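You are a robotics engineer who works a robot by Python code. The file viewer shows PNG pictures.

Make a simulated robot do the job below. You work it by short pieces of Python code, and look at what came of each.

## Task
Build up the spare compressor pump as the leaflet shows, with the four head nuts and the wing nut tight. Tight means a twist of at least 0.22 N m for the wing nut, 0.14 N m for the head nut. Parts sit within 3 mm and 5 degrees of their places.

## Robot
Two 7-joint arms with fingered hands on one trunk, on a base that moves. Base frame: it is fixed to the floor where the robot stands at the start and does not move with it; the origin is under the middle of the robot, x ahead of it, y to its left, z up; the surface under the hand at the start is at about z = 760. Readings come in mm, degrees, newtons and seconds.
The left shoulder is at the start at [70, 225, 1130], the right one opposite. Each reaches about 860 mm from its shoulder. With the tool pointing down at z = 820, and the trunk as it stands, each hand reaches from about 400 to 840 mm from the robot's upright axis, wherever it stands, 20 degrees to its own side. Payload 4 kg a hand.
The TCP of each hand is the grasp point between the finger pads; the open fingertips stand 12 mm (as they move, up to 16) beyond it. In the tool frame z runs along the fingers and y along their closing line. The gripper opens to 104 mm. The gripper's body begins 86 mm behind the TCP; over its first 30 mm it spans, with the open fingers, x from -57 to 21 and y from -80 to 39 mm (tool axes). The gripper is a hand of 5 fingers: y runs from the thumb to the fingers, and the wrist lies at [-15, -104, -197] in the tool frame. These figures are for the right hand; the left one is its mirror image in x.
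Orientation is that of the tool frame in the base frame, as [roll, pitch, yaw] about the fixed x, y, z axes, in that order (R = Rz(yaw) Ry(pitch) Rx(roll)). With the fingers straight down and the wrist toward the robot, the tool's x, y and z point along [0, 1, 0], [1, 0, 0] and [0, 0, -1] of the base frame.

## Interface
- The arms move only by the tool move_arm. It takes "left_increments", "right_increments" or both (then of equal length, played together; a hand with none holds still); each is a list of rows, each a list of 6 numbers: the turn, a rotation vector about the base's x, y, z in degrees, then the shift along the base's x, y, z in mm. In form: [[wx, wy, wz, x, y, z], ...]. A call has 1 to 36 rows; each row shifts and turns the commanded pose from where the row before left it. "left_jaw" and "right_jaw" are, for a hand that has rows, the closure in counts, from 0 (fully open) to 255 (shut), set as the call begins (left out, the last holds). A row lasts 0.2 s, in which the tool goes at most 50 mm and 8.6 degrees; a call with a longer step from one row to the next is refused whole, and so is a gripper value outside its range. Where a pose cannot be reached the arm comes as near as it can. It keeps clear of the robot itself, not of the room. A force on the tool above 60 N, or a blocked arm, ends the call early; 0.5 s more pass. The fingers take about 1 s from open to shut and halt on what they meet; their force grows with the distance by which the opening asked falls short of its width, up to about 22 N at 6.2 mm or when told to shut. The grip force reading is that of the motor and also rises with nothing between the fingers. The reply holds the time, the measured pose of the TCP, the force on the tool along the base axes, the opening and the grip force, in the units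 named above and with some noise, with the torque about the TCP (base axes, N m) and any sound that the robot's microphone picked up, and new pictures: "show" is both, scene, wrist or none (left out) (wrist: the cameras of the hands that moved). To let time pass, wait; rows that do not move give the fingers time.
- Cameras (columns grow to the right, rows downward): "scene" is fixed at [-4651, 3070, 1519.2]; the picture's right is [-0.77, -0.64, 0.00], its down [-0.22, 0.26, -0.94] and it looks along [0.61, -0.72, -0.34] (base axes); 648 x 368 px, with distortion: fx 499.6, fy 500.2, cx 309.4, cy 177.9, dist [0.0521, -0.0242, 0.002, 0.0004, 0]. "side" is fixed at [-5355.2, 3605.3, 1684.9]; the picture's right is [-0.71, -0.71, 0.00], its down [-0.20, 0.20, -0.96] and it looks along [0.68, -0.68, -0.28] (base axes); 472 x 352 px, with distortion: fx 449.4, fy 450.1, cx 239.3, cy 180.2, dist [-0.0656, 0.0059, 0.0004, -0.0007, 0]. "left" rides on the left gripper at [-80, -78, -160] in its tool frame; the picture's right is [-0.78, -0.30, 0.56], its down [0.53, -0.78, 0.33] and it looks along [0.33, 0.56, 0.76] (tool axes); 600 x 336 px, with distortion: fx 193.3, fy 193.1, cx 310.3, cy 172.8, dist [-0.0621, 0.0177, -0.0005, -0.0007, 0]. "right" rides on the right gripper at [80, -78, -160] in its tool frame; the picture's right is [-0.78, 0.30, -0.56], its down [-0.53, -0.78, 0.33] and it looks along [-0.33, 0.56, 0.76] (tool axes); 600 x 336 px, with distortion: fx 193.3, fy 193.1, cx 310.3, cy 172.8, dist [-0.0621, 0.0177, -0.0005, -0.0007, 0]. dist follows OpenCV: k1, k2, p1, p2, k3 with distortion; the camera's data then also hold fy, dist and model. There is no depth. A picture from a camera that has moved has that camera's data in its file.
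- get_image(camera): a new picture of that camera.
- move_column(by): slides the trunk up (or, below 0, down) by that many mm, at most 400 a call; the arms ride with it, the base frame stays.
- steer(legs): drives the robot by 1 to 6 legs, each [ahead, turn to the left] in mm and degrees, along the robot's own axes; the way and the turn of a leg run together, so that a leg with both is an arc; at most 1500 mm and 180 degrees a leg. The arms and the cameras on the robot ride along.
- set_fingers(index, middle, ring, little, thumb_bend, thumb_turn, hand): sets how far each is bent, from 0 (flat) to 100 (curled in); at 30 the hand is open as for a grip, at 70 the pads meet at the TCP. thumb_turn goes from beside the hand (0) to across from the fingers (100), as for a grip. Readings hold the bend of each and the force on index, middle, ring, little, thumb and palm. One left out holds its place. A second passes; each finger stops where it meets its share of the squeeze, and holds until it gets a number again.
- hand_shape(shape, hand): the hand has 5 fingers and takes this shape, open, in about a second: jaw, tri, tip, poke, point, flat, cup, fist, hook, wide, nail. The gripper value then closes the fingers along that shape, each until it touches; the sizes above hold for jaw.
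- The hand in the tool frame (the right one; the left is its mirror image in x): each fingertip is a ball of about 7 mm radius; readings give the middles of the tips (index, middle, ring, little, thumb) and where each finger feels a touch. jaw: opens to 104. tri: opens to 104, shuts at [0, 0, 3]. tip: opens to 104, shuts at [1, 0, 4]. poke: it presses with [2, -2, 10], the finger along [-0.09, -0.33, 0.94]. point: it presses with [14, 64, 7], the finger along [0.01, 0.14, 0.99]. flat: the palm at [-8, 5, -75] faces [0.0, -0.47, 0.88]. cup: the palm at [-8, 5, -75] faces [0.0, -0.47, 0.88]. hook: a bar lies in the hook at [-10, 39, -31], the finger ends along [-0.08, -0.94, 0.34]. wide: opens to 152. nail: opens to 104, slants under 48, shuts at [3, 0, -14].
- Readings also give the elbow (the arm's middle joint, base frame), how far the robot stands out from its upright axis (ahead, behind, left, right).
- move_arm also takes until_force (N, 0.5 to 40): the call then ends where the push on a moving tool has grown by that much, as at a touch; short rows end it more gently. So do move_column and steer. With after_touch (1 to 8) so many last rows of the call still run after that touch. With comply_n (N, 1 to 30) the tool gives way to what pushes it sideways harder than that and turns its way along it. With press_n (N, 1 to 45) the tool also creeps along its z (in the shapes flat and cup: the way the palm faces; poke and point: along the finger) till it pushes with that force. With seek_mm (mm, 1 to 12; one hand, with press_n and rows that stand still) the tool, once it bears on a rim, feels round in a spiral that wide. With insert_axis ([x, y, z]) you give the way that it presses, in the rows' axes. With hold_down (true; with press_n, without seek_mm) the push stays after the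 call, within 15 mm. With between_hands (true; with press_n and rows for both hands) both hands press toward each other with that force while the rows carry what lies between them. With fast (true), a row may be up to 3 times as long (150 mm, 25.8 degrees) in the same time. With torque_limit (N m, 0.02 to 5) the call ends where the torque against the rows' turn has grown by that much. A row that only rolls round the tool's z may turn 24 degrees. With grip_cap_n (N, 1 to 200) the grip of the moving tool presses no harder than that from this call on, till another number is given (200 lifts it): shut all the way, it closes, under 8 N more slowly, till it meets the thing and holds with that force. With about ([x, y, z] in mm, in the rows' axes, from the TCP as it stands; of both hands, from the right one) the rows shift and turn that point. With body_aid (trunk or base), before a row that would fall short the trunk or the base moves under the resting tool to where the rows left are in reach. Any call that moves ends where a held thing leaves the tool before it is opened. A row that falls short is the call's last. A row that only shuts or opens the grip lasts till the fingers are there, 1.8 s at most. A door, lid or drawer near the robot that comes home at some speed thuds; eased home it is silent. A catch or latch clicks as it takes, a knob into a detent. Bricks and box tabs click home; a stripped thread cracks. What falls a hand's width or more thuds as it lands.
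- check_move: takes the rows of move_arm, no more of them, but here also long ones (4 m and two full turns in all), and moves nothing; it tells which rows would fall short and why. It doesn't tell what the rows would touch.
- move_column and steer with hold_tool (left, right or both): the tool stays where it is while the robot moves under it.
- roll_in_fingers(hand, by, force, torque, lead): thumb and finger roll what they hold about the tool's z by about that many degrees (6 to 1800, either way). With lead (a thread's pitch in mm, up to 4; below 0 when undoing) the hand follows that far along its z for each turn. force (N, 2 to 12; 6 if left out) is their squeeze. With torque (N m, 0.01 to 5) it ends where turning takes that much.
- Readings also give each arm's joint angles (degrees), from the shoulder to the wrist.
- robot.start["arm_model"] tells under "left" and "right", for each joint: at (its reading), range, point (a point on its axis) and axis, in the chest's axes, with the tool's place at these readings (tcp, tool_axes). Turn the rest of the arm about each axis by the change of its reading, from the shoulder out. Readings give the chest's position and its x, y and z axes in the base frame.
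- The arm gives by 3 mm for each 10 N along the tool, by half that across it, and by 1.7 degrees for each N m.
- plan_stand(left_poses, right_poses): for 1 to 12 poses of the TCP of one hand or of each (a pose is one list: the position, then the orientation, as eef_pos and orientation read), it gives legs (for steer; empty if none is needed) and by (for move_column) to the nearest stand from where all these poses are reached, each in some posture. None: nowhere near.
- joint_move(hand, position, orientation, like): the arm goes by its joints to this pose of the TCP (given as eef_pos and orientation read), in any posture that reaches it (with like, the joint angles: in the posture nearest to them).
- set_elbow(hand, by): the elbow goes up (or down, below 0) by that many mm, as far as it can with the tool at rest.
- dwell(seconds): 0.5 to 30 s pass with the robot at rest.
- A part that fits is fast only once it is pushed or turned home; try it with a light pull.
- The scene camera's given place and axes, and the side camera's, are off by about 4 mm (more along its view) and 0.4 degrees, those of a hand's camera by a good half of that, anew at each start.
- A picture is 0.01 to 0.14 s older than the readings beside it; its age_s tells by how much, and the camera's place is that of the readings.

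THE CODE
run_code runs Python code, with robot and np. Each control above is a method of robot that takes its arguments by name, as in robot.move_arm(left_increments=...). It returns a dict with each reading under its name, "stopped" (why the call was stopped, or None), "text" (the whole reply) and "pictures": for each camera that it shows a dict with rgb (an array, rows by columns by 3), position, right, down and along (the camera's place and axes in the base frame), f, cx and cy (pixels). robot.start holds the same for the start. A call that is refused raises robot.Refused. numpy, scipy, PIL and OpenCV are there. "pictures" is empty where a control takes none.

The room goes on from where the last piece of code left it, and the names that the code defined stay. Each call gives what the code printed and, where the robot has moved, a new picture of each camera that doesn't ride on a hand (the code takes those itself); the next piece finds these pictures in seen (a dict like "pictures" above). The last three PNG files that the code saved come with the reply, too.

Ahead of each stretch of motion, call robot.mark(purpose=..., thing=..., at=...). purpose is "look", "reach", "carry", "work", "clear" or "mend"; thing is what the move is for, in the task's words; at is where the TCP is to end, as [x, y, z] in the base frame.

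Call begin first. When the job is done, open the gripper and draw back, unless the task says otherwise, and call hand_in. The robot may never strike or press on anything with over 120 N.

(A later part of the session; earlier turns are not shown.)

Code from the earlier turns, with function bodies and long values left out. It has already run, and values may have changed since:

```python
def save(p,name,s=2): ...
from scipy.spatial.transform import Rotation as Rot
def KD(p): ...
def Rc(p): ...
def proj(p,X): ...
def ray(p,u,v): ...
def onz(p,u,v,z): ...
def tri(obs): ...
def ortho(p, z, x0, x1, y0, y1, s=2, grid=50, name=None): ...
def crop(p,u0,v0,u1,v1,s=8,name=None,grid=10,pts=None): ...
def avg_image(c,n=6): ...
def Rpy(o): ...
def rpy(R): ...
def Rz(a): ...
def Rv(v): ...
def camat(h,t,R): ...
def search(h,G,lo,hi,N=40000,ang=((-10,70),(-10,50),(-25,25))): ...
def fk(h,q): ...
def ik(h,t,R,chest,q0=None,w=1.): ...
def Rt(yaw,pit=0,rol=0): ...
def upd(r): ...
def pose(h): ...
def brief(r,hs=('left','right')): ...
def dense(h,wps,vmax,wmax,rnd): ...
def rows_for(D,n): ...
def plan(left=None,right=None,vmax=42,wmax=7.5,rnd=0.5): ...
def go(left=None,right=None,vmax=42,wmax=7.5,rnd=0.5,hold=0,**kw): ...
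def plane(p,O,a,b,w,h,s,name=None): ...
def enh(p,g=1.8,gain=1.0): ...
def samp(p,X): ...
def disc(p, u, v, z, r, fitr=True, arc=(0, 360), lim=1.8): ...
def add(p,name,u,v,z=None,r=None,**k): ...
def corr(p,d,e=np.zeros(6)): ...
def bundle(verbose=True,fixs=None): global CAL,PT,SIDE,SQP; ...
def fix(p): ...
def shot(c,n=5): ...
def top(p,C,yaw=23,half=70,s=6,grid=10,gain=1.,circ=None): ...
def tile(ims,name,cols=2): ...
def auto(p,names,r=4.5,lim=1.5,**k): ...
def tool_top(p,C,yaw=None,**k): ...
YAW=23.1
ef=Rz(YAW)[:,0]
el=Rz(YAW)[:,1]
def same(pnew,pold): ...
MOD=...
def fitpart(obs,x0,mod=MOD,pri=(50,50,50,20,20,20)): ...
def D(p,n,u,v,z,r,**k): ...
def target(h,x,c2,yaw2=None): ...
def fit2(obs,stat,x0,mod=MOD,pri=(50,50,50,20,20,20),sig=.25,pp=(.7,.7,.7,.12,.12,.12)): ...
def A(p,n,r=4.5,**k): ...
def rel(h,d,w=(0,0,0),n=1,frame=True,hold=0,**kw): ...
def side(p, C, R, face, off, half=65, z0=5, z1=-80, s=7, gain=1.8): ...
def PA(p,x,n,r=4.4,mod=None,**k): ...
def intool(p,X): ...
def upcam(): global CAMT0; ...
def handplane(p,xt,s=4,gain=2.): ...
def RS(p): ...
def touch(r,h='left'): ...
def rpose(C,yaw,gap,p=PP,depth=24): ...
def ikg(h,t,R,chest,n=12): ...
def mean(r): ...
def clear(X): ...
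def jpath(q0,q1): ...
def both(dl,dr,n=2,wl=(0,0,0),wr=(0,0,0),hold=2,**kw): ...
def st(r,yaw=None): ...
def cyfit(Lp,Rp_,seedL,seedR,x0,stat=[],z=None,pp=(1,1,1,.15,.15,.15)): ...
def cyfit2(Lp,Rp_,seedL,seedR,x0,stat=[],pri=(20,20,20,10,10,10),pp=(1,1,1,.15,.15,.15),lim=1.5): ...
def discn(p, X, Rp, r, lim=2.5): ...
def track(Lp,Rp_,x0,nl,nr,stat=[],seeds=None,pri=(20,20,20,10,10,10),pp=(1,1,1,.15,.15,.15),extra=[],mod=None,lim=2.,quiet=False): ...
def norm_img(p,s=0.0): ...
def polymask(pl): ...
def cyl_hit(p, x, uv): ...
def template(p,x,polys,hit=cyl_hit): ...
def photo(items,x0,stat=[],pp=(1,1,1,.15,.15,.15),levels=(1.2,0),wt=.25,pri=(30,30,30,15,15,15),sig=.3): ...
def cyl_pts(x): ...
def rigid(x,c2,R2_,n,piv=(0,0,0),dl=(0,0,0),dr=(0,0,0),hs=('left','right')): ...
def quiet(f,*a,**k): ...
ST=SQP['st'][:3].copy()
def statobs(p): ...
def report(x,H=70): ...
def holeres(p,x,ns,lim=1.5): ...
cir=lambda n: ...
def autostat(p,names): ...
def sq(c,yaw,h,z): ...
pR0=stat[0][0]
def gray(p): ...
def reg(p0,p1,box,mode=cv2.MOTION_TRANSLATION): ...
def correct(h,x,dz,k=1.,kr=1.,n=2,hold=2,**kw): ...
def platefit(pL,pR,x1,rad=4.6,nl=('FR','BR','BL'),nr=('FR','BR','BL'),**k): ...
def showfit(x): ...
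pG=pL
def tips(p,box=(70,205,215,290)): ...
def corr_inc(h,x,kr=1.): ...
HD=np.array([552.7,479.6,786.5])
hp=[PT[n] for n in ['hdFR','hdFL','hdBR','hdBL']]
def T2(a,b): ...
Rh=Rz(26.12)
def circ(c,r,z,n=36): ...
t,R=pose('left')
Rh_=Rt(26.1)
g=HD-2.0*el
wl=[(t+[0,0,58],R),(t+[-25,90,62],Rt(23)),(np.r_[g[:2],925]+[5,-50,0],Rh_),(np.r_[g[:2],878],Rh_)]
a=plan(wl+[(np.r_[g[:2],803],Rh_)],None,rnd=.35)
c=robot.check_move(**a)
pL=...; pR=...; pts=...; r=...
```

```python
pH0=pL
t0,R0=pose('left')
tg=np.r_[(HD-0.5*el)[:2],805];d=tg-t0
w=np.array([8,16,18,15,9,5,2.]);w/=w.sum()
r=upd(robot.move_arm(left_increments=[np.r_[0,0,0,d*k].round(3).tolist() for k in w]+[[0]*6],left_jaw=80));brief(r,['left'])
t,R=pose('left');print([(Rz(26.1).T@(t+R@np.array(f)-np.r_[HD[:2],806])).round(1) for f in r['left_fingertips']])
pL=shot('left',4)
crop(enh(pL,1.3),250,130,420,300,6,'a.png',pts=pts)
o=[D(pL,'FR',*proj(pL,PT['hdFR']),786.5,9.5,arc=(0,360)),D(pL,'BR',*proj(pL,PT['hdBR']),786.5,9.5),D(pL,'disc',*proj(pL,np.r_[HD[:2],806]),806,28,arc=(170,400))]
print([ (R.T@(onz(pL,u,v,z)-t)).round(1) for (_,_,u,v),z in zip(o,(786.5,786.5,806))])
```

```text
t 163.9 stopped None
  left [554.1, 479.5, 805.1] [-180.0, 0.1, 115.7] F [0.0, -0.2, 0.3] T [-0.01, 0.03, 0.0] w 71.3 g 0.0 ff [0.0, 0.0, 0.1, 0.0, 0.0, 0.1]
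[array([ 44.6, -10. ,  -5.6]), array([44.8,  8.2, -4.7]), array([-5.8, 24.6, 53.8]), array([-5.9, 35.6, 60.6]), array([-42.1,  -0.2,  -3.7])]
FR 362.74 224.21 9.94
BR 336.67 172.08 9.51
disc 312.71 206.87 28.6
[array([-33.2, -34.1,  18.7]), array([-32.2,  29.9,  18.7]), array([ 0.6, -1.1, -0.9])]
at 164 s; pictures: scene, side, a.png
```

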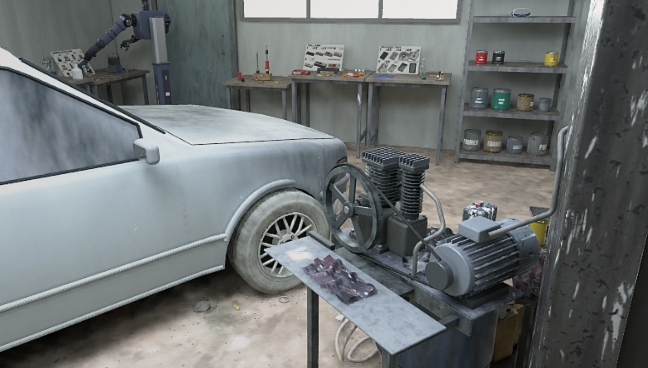

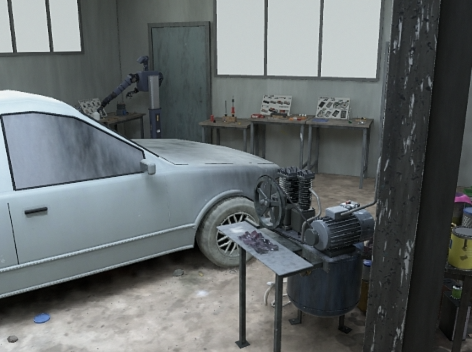

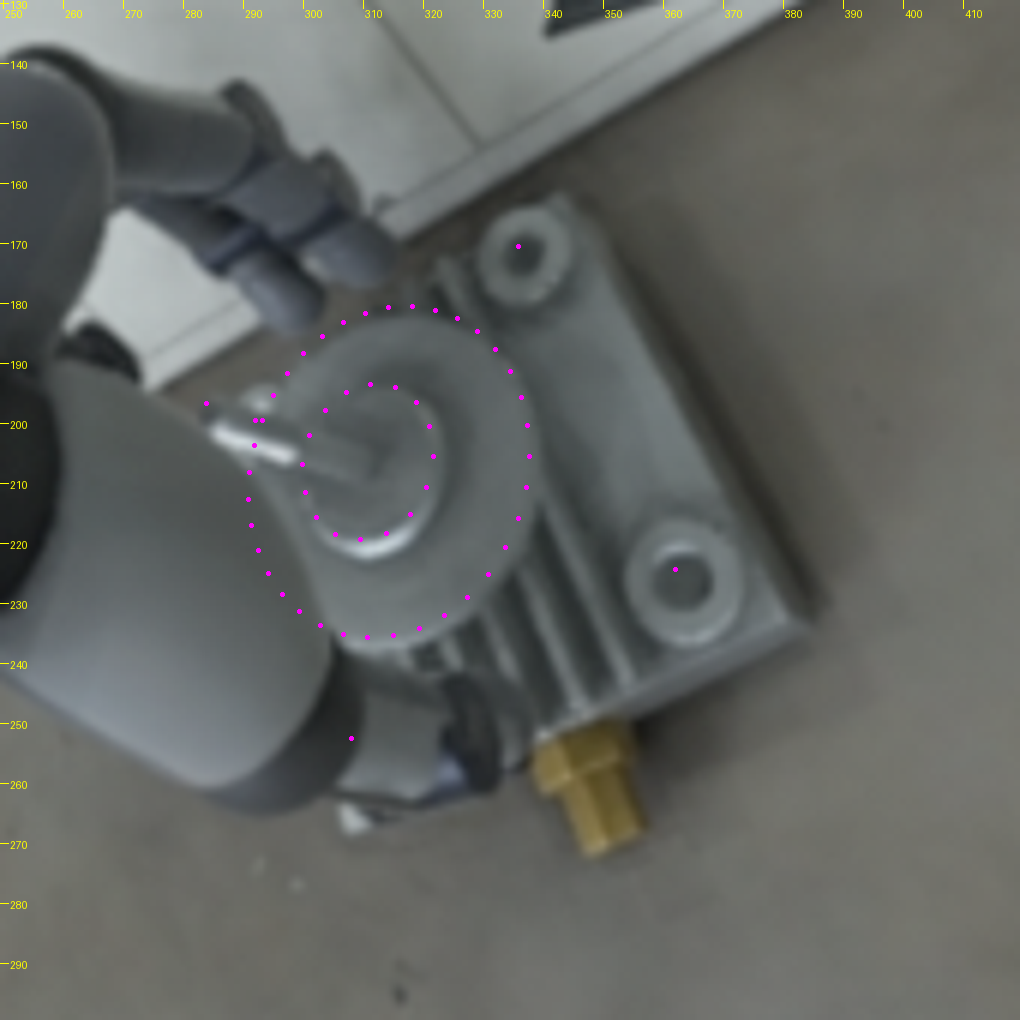

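```python
r=rel('left',[-2.4,0,-0.5],n=1,hold=4,left_jaw=255,grip_cap_n=200);print(touch(r),r['left_fingertips'])
pH1=shot('left',3)
if 48<r['left_grip_width']<60:
    robot.mark(purpose="carry",thing="head",at=[float(ST[0]),float(ST[1]),983])
    r=upd(robot.move_arm(left_increments=[[0,0,0,0,0,z] for z in (2,3,4,4,2,0,0)]));brief(r,['left']);print(touch(r),r['left_fingertips']);mean(r)
pL=shot('left',3);tile([crop(enh(pH1,1.3),250,130,420,300,4),crop(enh(pL,1.3),250,130,420,300,4)],'a.png')
```

```text
t 165.3 stopped None
  left [551.7, 478.0, 802.8] [-179.7, 0.1, 115.7] F [0.5, -0.8, 0.6] T [-0.02, -0.02, 0.03] w 43.8 g 22.3 ff [17.4, 7.1, 0.0, 0.0, 13.1, 0.1]
['left_touch: [[-9.3, 29.9, 0.1], [8.5, 29.2, -5.9], -, -, [1.5, -24.1, -2.5]]'] [[-8.4, 28.5, 3.2], [9.0, 27.2, 3.1], [23.9, -6.8, -58.6], [35.7, -7.7, -63.4], [-0.5, -27.8, 1.9]]
at 165 s; pictures: scene, side, a.png
```

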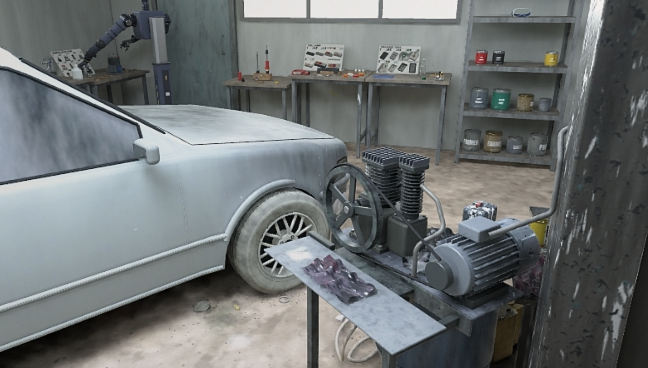

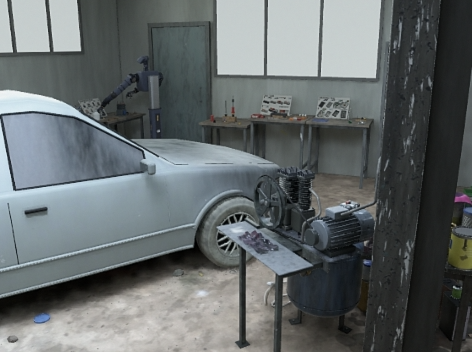

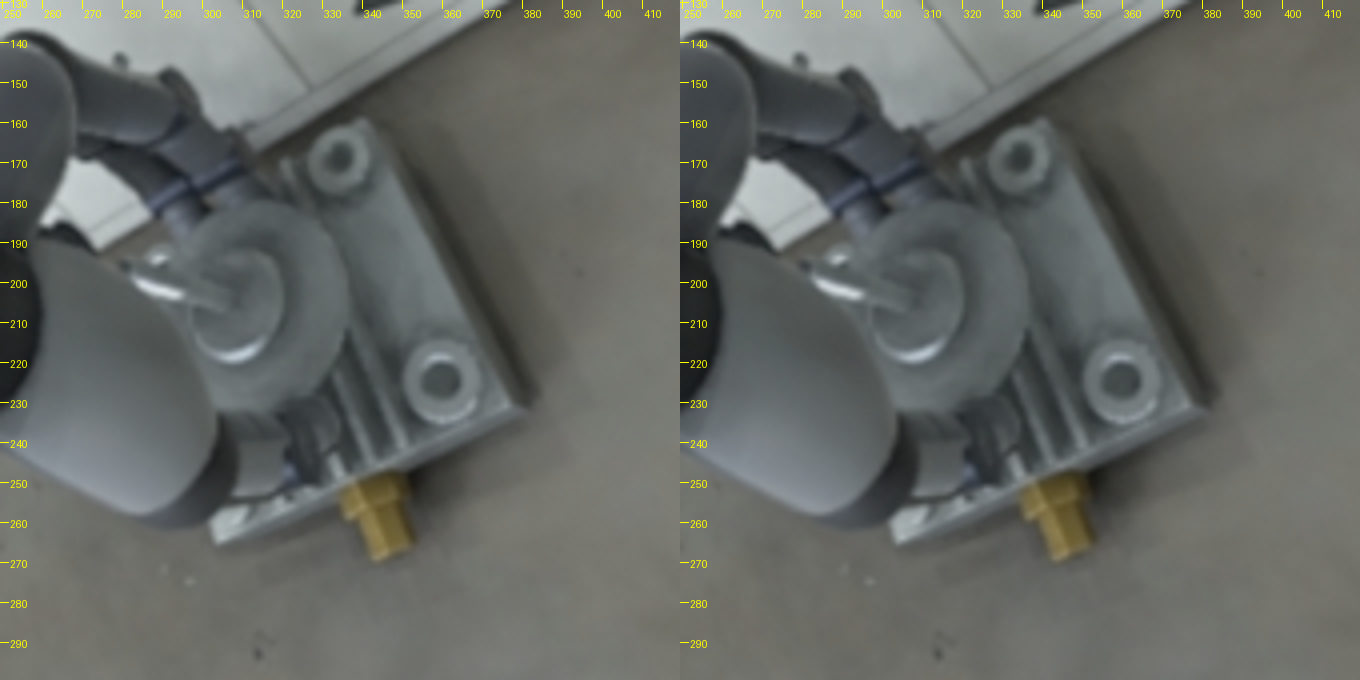

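```python
robot.mark(purpose="carry",thing="head",at=[float(ST[0]),float(ST[1]),983])
r=upd(robot.move_arm(left_increments=[[0,0,0,0,0,z] for z in (2,3,4,4,3,0,0)]));brief(r,['left']);print(touch(r),r['left_fingertips']);mean(r)
pL=shot('left',3);tile([crop(enh(pH1,1.3),250,130,420,300,4),crop(enh(pL,1.3),250,130,420,300,4)],'a.png')
```

```text
t 167.6 stopped None
  left [553.0, 478.9, 820.7] [-179.9, 0.2, 115.7] F [0.7, -0.3, -5.1] T [0.0, 0.01, -0.02] w 38.4 g 22.0 ff [18.8, 7.6, 0.0, 0.1, 19.2, 0.0]
['left_touch: [[-7.7, 27.6, -0.8], [8.1, 29.9, -6.7], -, -, [1.1, -24.9, -2.1]]'] [[-8.9, 27.0, 3.9], [9.0, 24.0, 2.4], [25.0, -5.1, -64.7], [37.5, -5.5, -70.5], [1.7, -27.9, 3.2]]
['left_mean force: [-0.03, -0.24, -5.06]', 'right_mean force: [-0.19, 0.01, -0.09]']
at 168 s; pictures: scene, side, a.png
```

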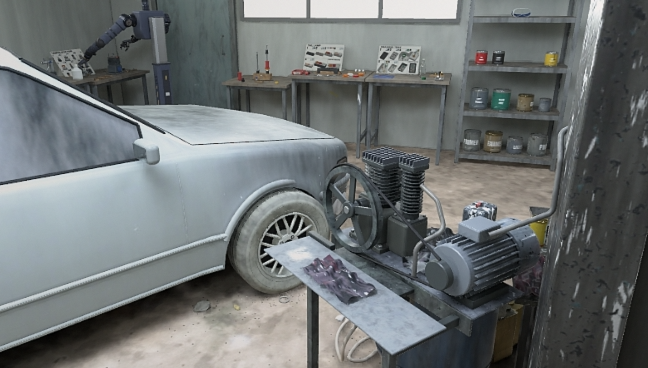

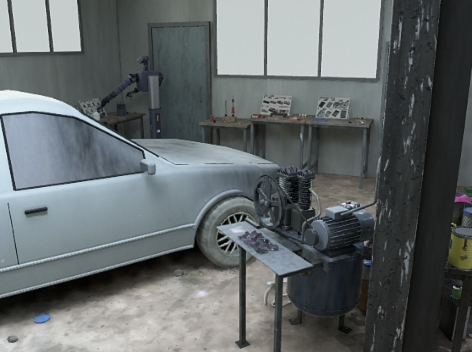

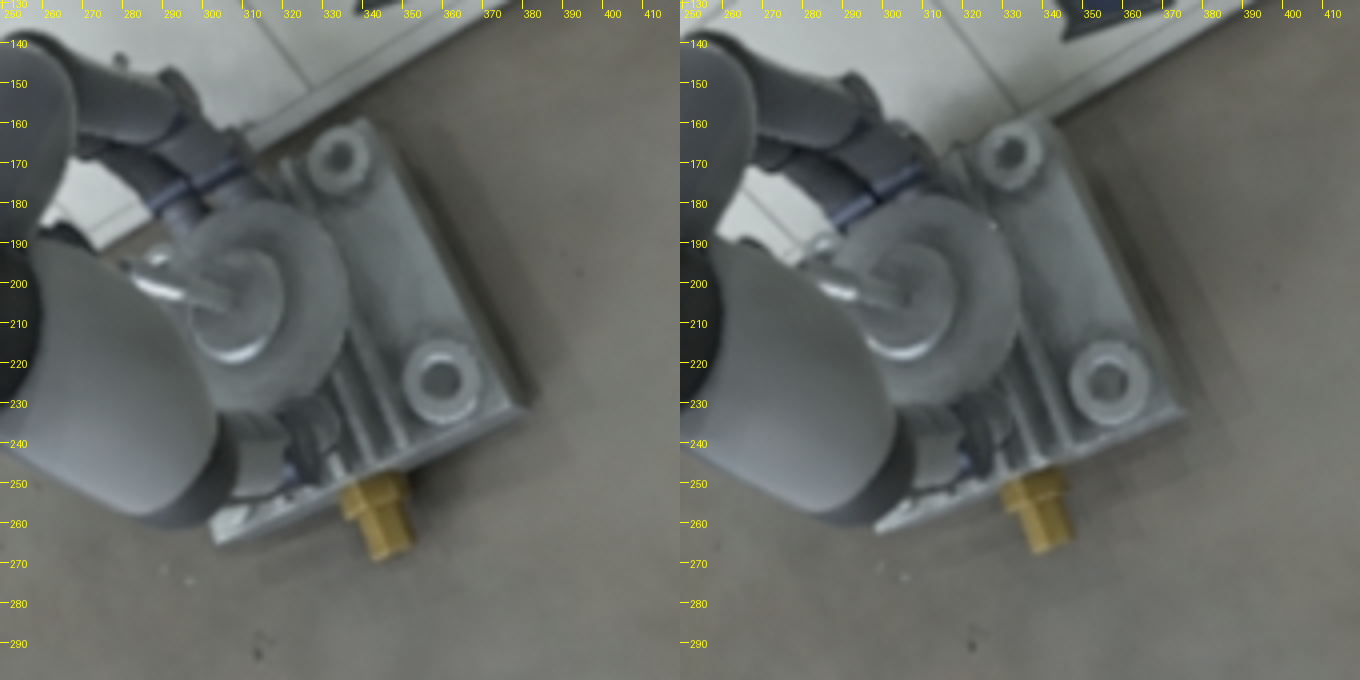

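```python
HM={k:MOD[k].copy() for k in ['FR','FL','BR','BL']}
HM.update(cFR=np.array([-44,-44,-4.3]),cFL=np.array([-44,44,-4.3]),cBR=np.array([44,-44,-4.3]),cBL=np.array([44,44,-4.3]),disc=np.array([0,0,19.5]),top=np.array([0,0,63.6]),sp=np.array([0,0,24.]))
t,R=pose('left')
pL=shot('left',6)
z=t[2]-16
ob=[D(pL,'FR',357,225,z,9.7,fitr=False),D(pL,'BR',332.5,168.3,z,9.7,fitr=False),D(pL,'disc',308,205,z+19.5,28,arc=(200,400),fitr=False),(pL,'cFR',371.7,230.5),(pL,'cFL',299,262.3)]
x=fit2(ob,[],[t[0],t[1],z,0,0,3],mod=HM,pri=(10,10,4,8,8,5),pp=(.001,)*6)
def hpts(x):
    T=Rz(YAW)@Rv(x[3:]);P=[HM[k] for k in HM]+circ([0,0],28,19.5)+circ([0,0],13,24,16)+sum([circ(HM[k],9.7,0,12) for k in ['FR','BR','FL','BL']],[])+[[-44-f,0,-13.5] for f in (0,10,20)]
    return [x[:3]+T@np.array(p) for p in P]
crop(enh(pL,1.3),250,130,420,300,6,'a.png',pts=hpts(x))
print(R.T@(x[:3]-t))
```

```text
FR 356.65 225.15 9.7
BR 332.08 168.21 9.7
disc 308.93 204.55 28
pose [556.12 484.1  805.41   2.56  -4.05   0.08] sd [0.18 0.41 0.68 0.74 0.82 0.22] 
cams [ 0.  0. -0. -0.  0. -0.]
lFR(-0.1,-0.8) lBR(0.1,0.3) ldisc(-0.4,0.4) lcFR(0.9,0.1) lcFL(-0.1,-0.3)
rel to studs (f,l,z) [  99.71  371.02 -173.04] yaw err 0.1
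[ 3.4  5.1 15.3]
at 168 s; pictures: a.png
```

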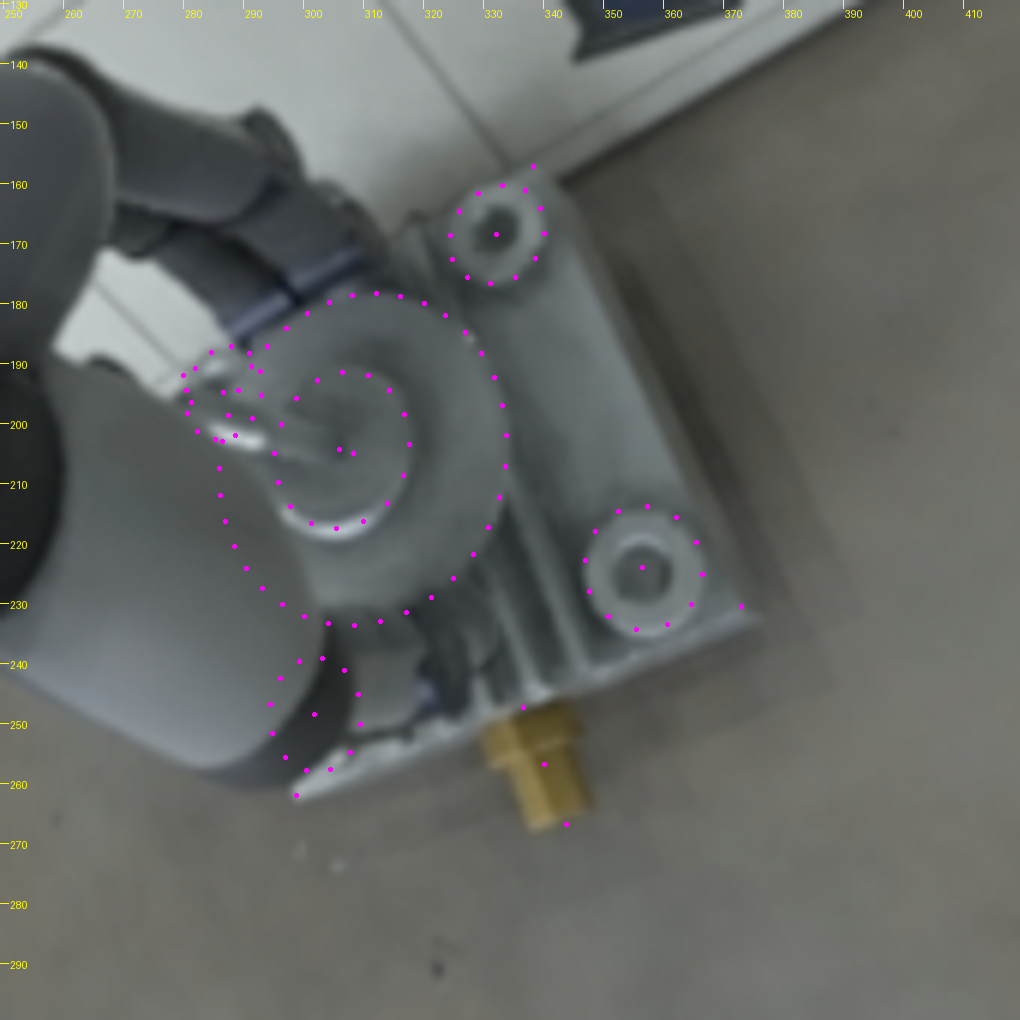

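```python
ct=R.T@(x[:3]-t);Rin=R.T@Rz(YAW)@Rv(x[3:])
R1=Rz(23.09)@Rin.T;print(rpy(R1))
hv=np.r_[ST[:2],1013]-R1@ct
r=go([(t+[-8,-8,50],R),(np.array([555,360,1020]),R1),(hv+[-30,70,26],R1),(hv+[0,0,18],R1),(hv,R1)],vmax=36,rnd=0.6,hold=1,grip_cap_n=16)
print(touch(r),r['left_fingertips'])
pL=shot('left',5);pR=shot('right',5)
t,R=pose('left');x1=np.r_[t+R@ct,Rot.from_matrix(Rz(YAW).T@R@Rin).as_rotvec(degrees=True)];print(x1)
def showh(x,dense=True):
    P=hpts(x)
    tile([crop(enh(pR,1.3),50,50,220,205,5,pts=P+sq(ST,23.09,33,970)+sq(ST,23.09,33,950)),crop(enh(pL,1.3),270,140,400,280,5,pts=P)],'a.png')
showh(x1)
```

```text
[-175.7    2.6  115.7]
t 171.5 stopped None
  left [606.6, 98.8, 1028.6] [-175.9, 2.4, 115.6] F [0.1, -0.1, -4.9] T [-0.02, 0.01, 0.04] w 39.3 g 15.8 ff [17.3, 7.1, 0.0, 0.0, 13.8, 0.0]
['left_touch: [[-8.0, 28.3, -0.4], [8.7, 28.5, -2.0], -, -, [0.6, -24.1, -2.3]]'] [[-8.6, 28.0, 2.5], [9.0, 24.0, 2.4], [24.6, -3.9, -65.4], [37.5, -5.5, -70.5], [-0.9, -28.0, 2.9]]
[ 609.   103.  1012.9    0.2   -0.2   -0.1]
at 171 s; pictures: scene, side, a.png
```

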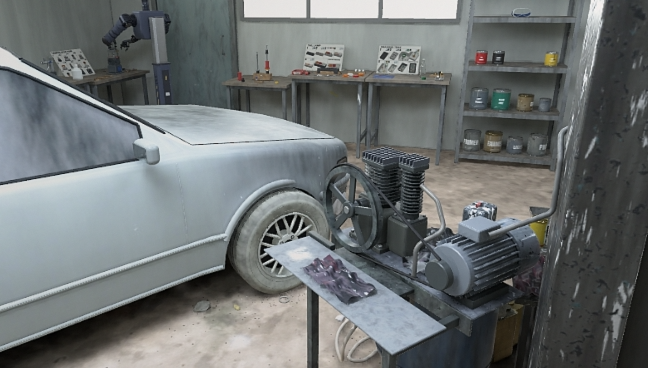

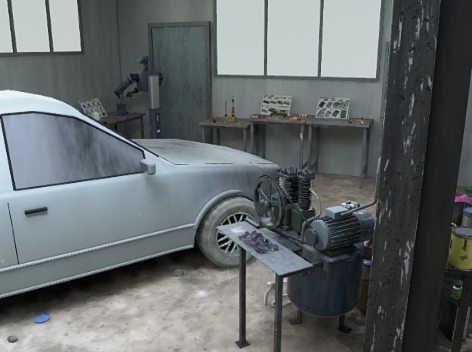

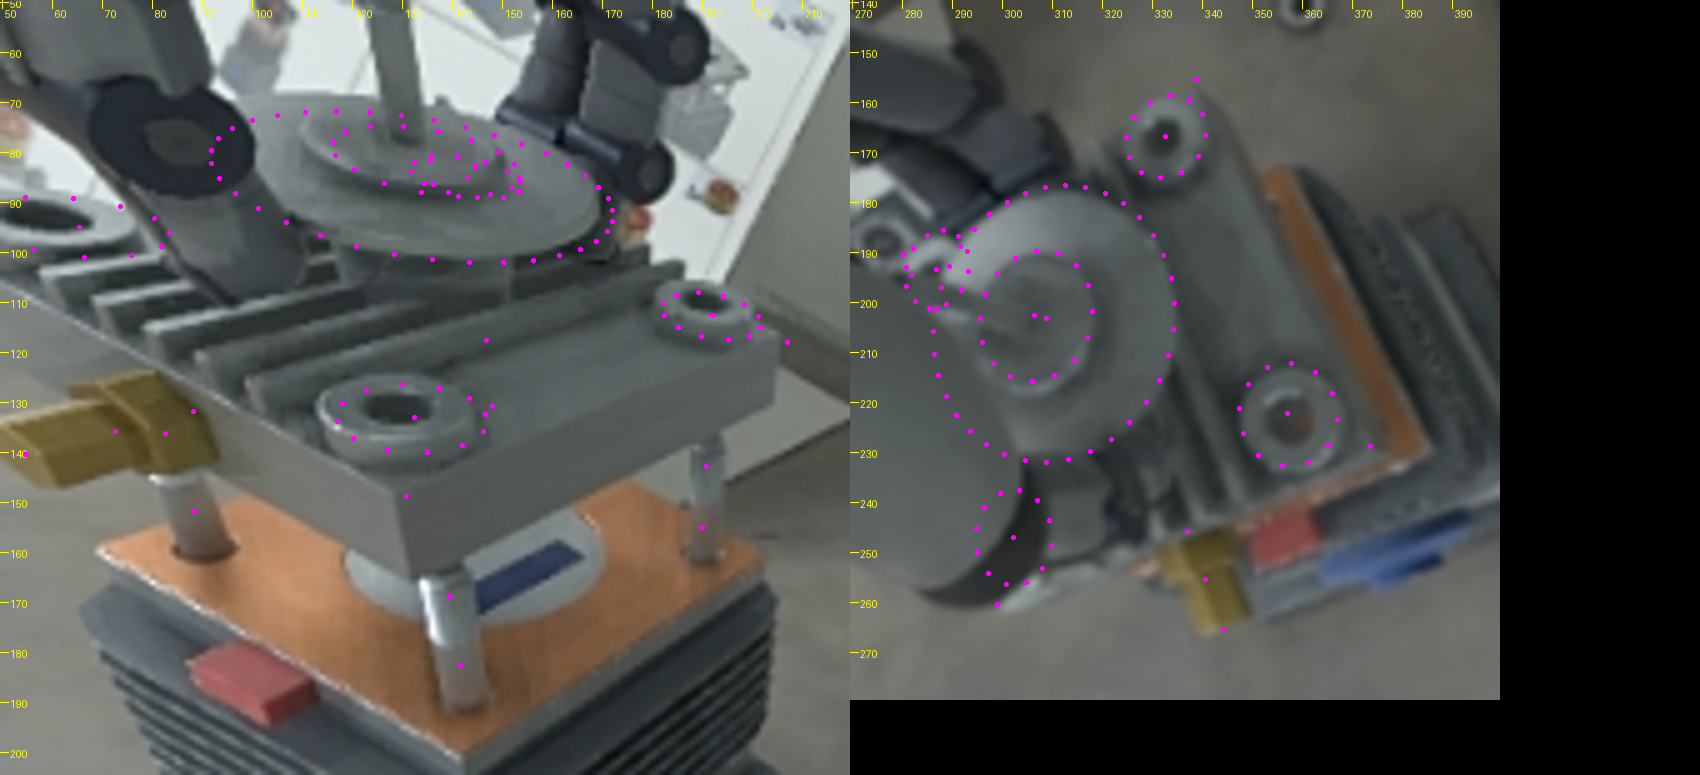

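```python
def headfit(pL,pR,x1,gr=None,gl=None,lim=2.0):
    T=Rz(YAW)@Rv(x1[3:]);ob=[]
    for p,names,g in ((pR,['FL','FR','BR'],gr),(pL,['FR','BR'],gl)):
        for n in names:
            X=x1[:3]+T@HM[n];q=proj(p,X) if g is None else g[n]
            ob.append(D(p,n,q[0],q[1],X[2],4.6,fitr=False,lim=lim))
    return ob
ob=headfit(pL,pR,x1,dict(FL=(58,92.5),FR=(129,131.3),BR=(190.3,109.7)),dict(FR=(357.5,223.5),BR=(332.5,167.3)),lim=1.2)
ob+=[D(pR,'disc',129,84,x1[2]+19.5,28,arc=(200,420),fitr=True,lim=3)]
stt=lambda: tips(pR)*3+autostat(pR,['nut1','nut2','nut3','filt','ring'])+autostat(pL,['nut1','nut2','nut3','nut4','lid','filt','ring'])
x=fit2(ob[:-1],stt(),x1,mod=HM)
showh(x)
crop(enh(pR,1.3),90,10,170,100,8,'b.png',pts=hpts(x))
```

```text
FL 58.66 93.02 4.6
FR 129.09 131.27 4.6
BR 190.5 109.92 4.6
FR 357.55 223.65 4.6
BR 332.09 167.06 4.6
disc 132.49 85.1 28.53
reg 0.98 [-0.7  0.4]
pose [ 606.05  101.01 1017.18   -0.55   -0.75    0.54] sd [0.14 0.42 0.31 0.31 0.35 0.18] 
cams [ 0.23 -0.06  0.01  0.1  -0.08  0.07 -0.14  0.54 -0.74 -0.01  0.03 -0.15]
rFL(0.0,-0.0) rFR(0.1,-0.1) rBR(-0.0,0.1) lFR(0.1,0.2) lBR(-0.2,-0.0) rstFR(-0.2,0.1) rstFL(-0.1,-0.1) rstBR(0.3,0.2) rstFR(-0.2,0.1) rstFL(-0.1,-0.1) rstBR(0.3,0.2) rstFR(-0.2,0.1) rstFL(-0.1,-0.1) rstBR(0.3,0.2) rnut1(0.1,-0.2) rnut2(0.2,-0.0) rnut3(0.0,-0.3) rfilt(-0.2,0.2) rring(-0.1,0.1) lnut1(-0.0,-0.1) lnut2(0.1,-0.0) lnut3(0.0,-0.1) lnut4(0.1,0.0) llid(-0.1,-0.0) lfilt(-0.1,0.1) lring(0.0,-0.1)
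rel to studs (f,l,z) [-4.66 -0.95 38.73] yaw err 0.55
at 171 s; pictures: a.png, b.png
```

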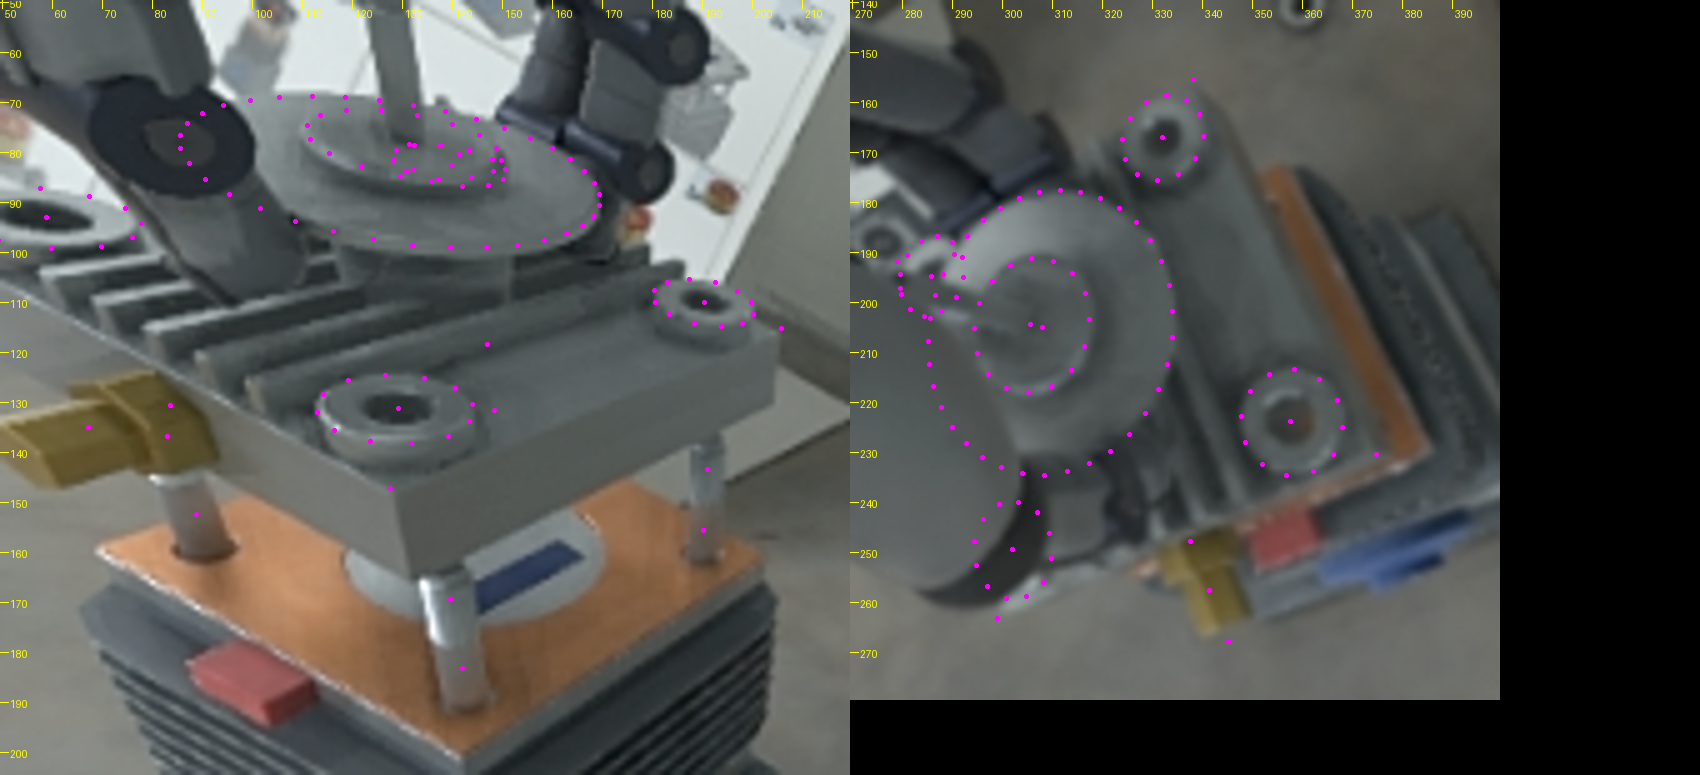

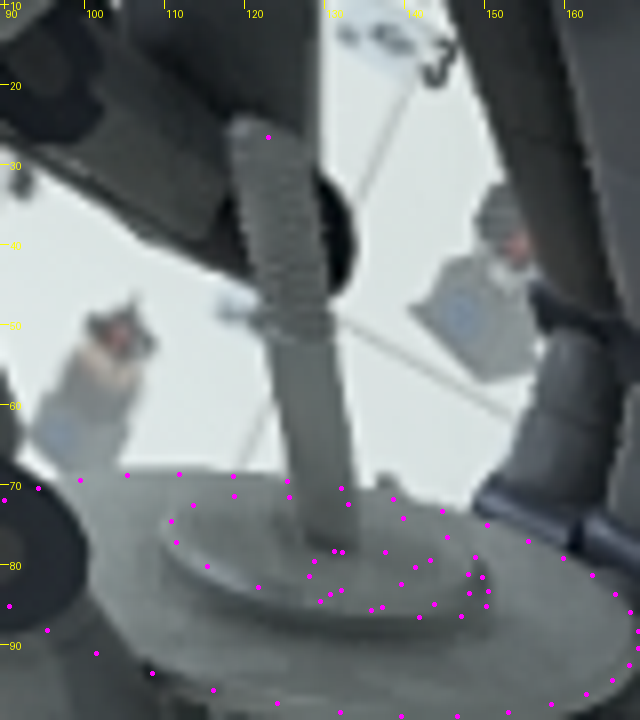

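```python
r=correct('left',x,-11,kr=0.8,n=3,hold=1)
pL=shot('left',5);pR=shot('right',5)
x1=np.array([ST[0],ST[1],x[2]-11,0,0,0])
ob=headfit(pL,pR,x1,None,dict(FR=(357.5,223.6),BR=(332.2,167.1)),lim=2.5)
x=fit2(ob,stt(),x1,mod=HM)
showh(x)
```

```text
move [  4.    2.7 -11. ] [ 0.2  0.7 -0.4]
t 172.6 stopped None
  left [610.5, 103.2, 1017.9] [-175.4, 1.8, 115.8] F [-0.1, -0.5, -5.2] T [-0.01, 0.0, -0.02] w 38.9 g 16.2 ff [16.8, 8.0, 0.0, 0.0, 14.0, 0.0]
FL 69.9 101.87 4.6
FR 134.4 138.25 4.6
BR 192.52 116.78 4.6
FR 356.89 224.56 4.6
BR 332.34 167.18 4.6
reg 0.98 [-0.6  0.3]
pose [ 610.07  104.63 1006.88   -0.19   -0.39   -0.12] sd [0.16 0.45 0.34 0.34 0.38 0.2 ] 
cams [ 0.09 -0.1  -0.02  0.09 -0.07  0.06  0.08  0.93 -0.37 -0.   -0.11 -0.27]
rFL(0.2,-0.1) rFR(0.1,-0.1) rBR(-0.2,0.0) lFR(0.3,0.2) lBR(-0.2,0.1) rstFR(-0.2,0.1) rstFL(-0.1,-0.1) rstBR(0.3,0.2) rstFR(-0.2,0.1) rstFL(-0.1,-0.1) rstBR(0.3,0.2) rstFR(-0.2,0.1) rstFL(-0.1,-0.1) rstBR(0.3,0.2) rnut1(0.1,-0.2) rnut2(0.1,-0.1) rnut3(0.0,-0.3) rfilt(-0.1,0.2) rring(-0.1,0.1) lnut1(0.0,-0.2) lnut2(0.0,-0.0) lnut3(0.2,-0.1) lnut4(-0.1,0.1) llid(-0.1,-0.1) lfilt(-0.2,-0.2) lring(0.1,0.0)
rel to studs (f,l,z) [ 0.45  0.81 28.43] yaw err -0.1
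at 173 s; pictures: scene, side, a.png
```

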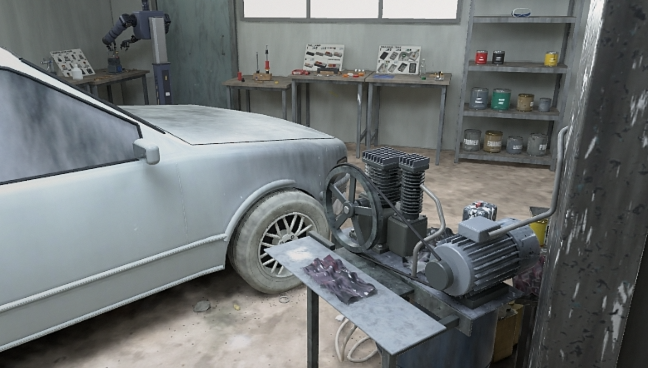

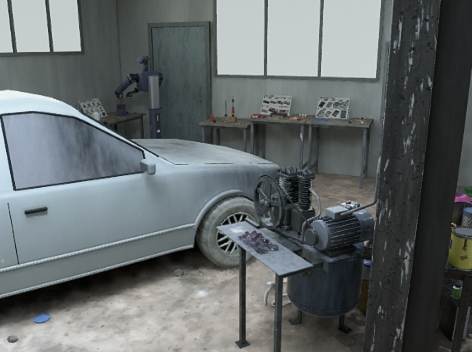

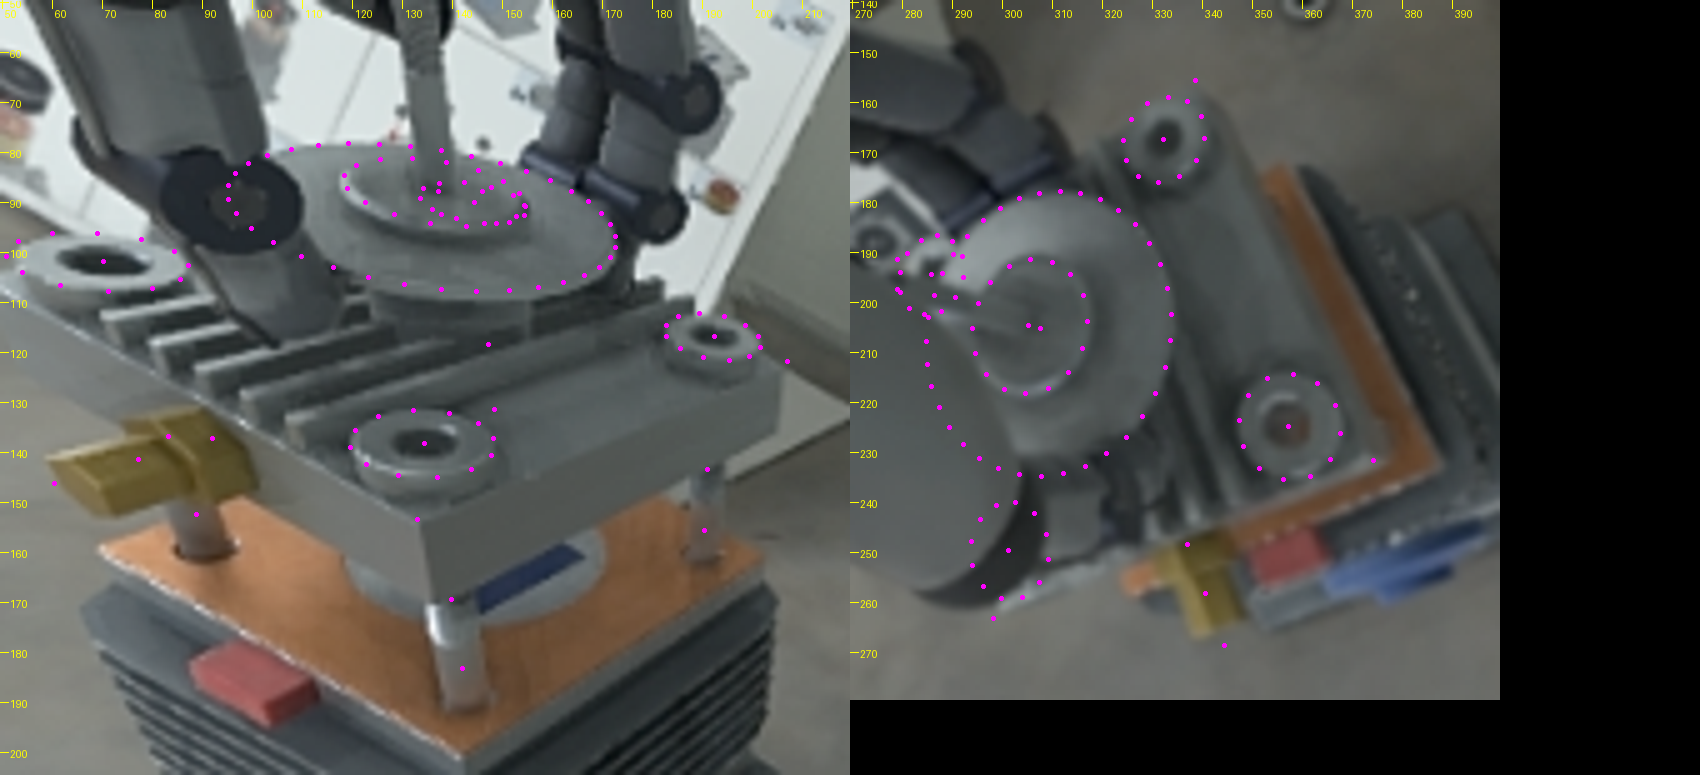

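```python
d0=-0.35*ef-0.6*el
rows=[np.r_[0,0,0,d0[:2],-1.5]]+[np.r_[0,0,0,0,0,-2.3]]*3+[np.r_[0,0,0,0,0,-5]]*6+[np.r_[0,0,0,0,0,-2.5]]*4
r=upd(robot.move_arm(left_increments=[a.round(3).tolist() for a in rows],until_force=4.5));brief(r,['left']);print(touch(r))
pL=shot('left',3);pR=shot('right',3)
tile([crop(enh(pR,1.3),50,70,220,225,5),crop(enh(pL,1.3),260,130,410,280,5)],'a.png')
```

```text
t 173.8 stopped stopped in row 4 (left hand): the force on the tool changed by as much as was asked; the commanded pose now lies on the row's line, as far along as the tool got
  left [612.1, 101.1, 1015.9] [-175.5, 1.8, 115.5] F [0.4, -0.5, -3.8] T [0.0, -0.02, -0.02] w 39.6 g 16.1 ff [17.1, 8.5, 0.1, 0.0, 14.3, 0.0]
['left_touch: [[-7.6, 28.2, -0.5], [9.3, 27.3, -0.8], -, -, [1.2, -24.0, -1.7]]']
at 174 s; pictures: scene, side, a.png
```

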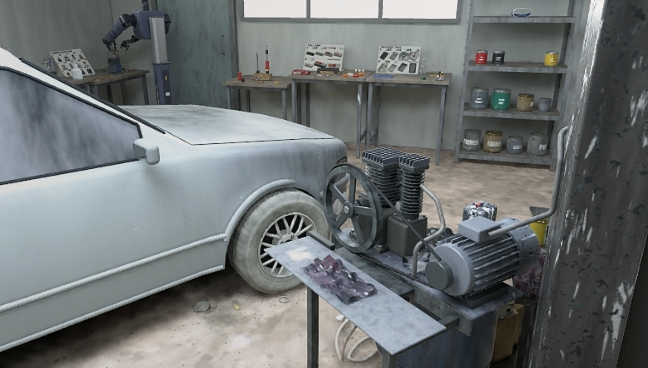

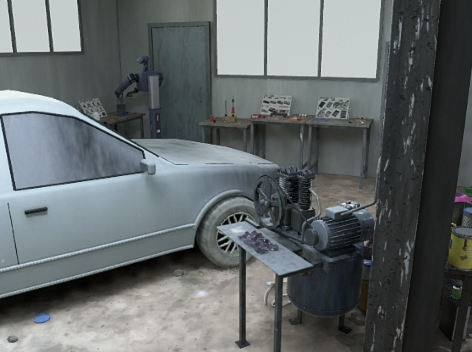

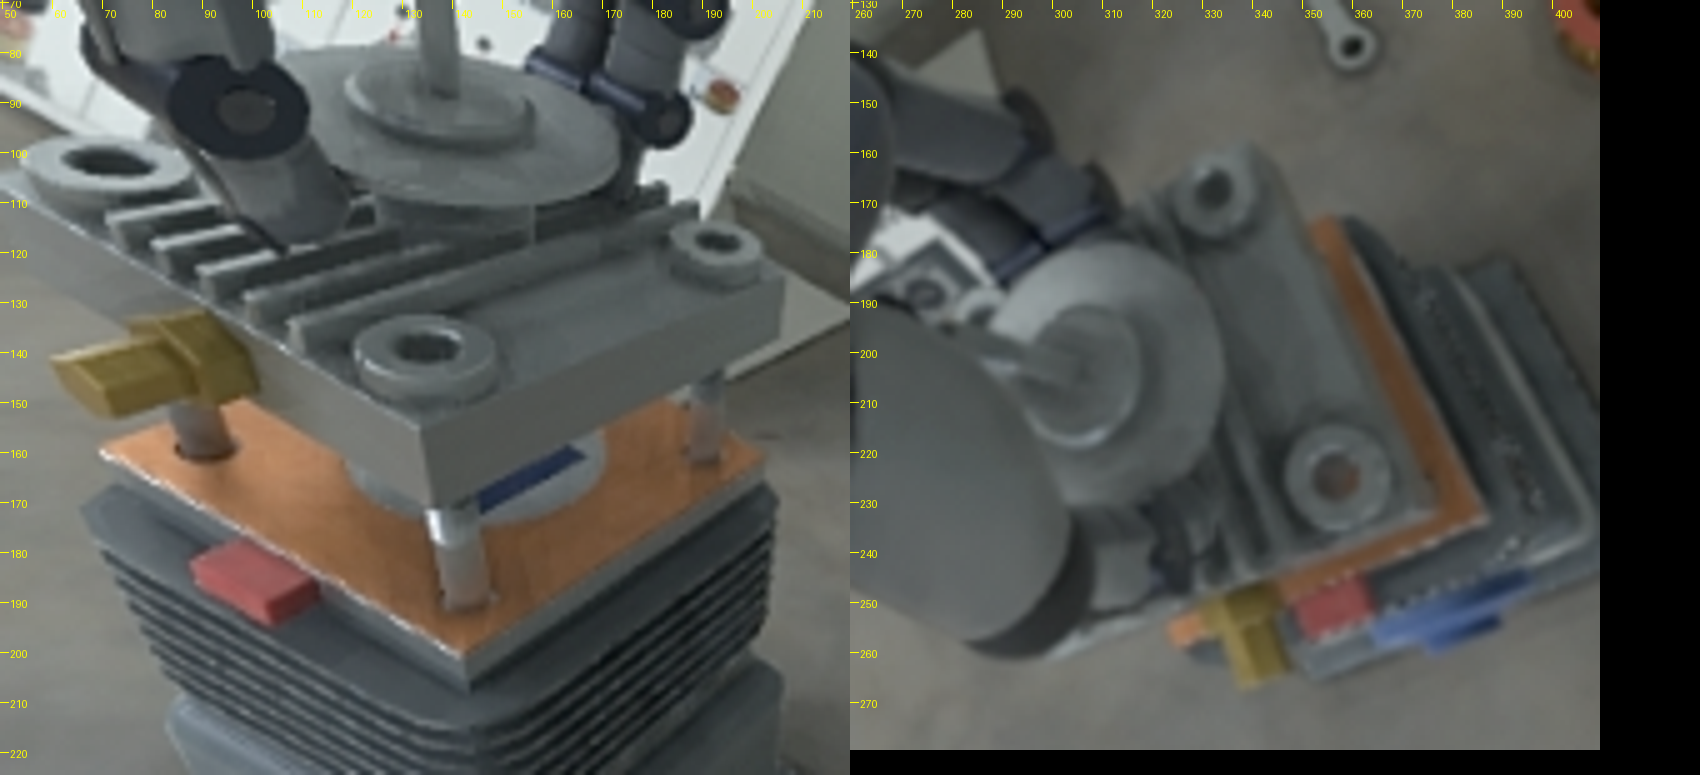

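```python
pL=shot('left',8);pR=shot('right',8)
x1=x.copy();x1[2]-=1
ob=headfit(pL,pR,x1,dict(FL=(71,101.7),FR=(135,139.3),BR=(193,117.8)),dict(FR=(356.7,225),BR=(332.3,167.3)),lim=1.5)
ob2=[D(p,n,u,v,x1[2],9.6,fitr=False,lim=1.) for p,n,u,v in ob]
x=fit2(ob,stt(),x1,mod=HM)
HM['bFR']=np.array([-44,-44,-25.5]);HM['bBR']=np.array([44,-44,-25.5])
P=hpts(x)
crop(enh(pR,1.3),110,105,215,200,10,'a.png',pts=P+sq(ST,23.09,33,970)+sq(ST,23.09,33,950)+sq(ST,23.09,44,941))
crop(enh(pR,1.3),20,80,125,175,10,'b.png',pts=P+sq(ST,23.09,33,970)+sq(ST,23.09,33,950)+sq(ST,23.09,44,941))
```

```text
FL 71.18 102.1 4.6
FR 134.69 139.15 4.6
BR 193.27 117.95 4.6
FR 356.56 225.0 4.6
BR 332.42 167.65 4.6
FL 71.7 101.97 9.6
FR 134.85 139.15 9.6
BR 192.98 117.82 9.6
FR 356.78 224.91 9.6
BR 332.27 168.19 9.6
reg 0.983 [-0.5  0.2]
pose [ 610.36  103.72 1006.35    0.25   -0.11   -0.72] sd [0.15 0.45 0.34 0.34 0.38 0.19] 
cams [ 0.06 -0.1   0.1   0.07 -0.07  0.07  0.05  0.51 -0.5   0.04 -0.08 -0.21]
rFL(0.2,-0.1) rFR(0.1,-0.1) rBR(-0.2,0.1) lFR(0.2,0.3) lBR(-0.2,-0.0) rstFR(-0.1,0.1) rstFL(-0.1,-0.1) rstBR(0.3,0.2) rstFR(-0.1,0.1) rstFL(-0.1,-0.1) rstBR(0.3,0.2) rstFR(-0.1,0.1) rstFL(-0.1,-0.1) rstBR(0.3,0.2) rnut1(0.0,-0.1) rnut2(0.1,-0.1) rnut3(0.1,-0.3) rfilt(-0.1,0.2) rring(-0.1,0.1) lnut1(0.1,-0.2) lnut2(0.0,0.0) lnut3(0.1,-0.1) lnut4(-0.1,0.1) llid(-0.1,-0.1) lfilt(-0.0,-0.1) lring(-0.0,0.0)
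rel to studs (f,l,z) [ 0.36 -0.14 27.9 ] yaw err -0.7
at 174 s; pictures: a.png, b.png
```

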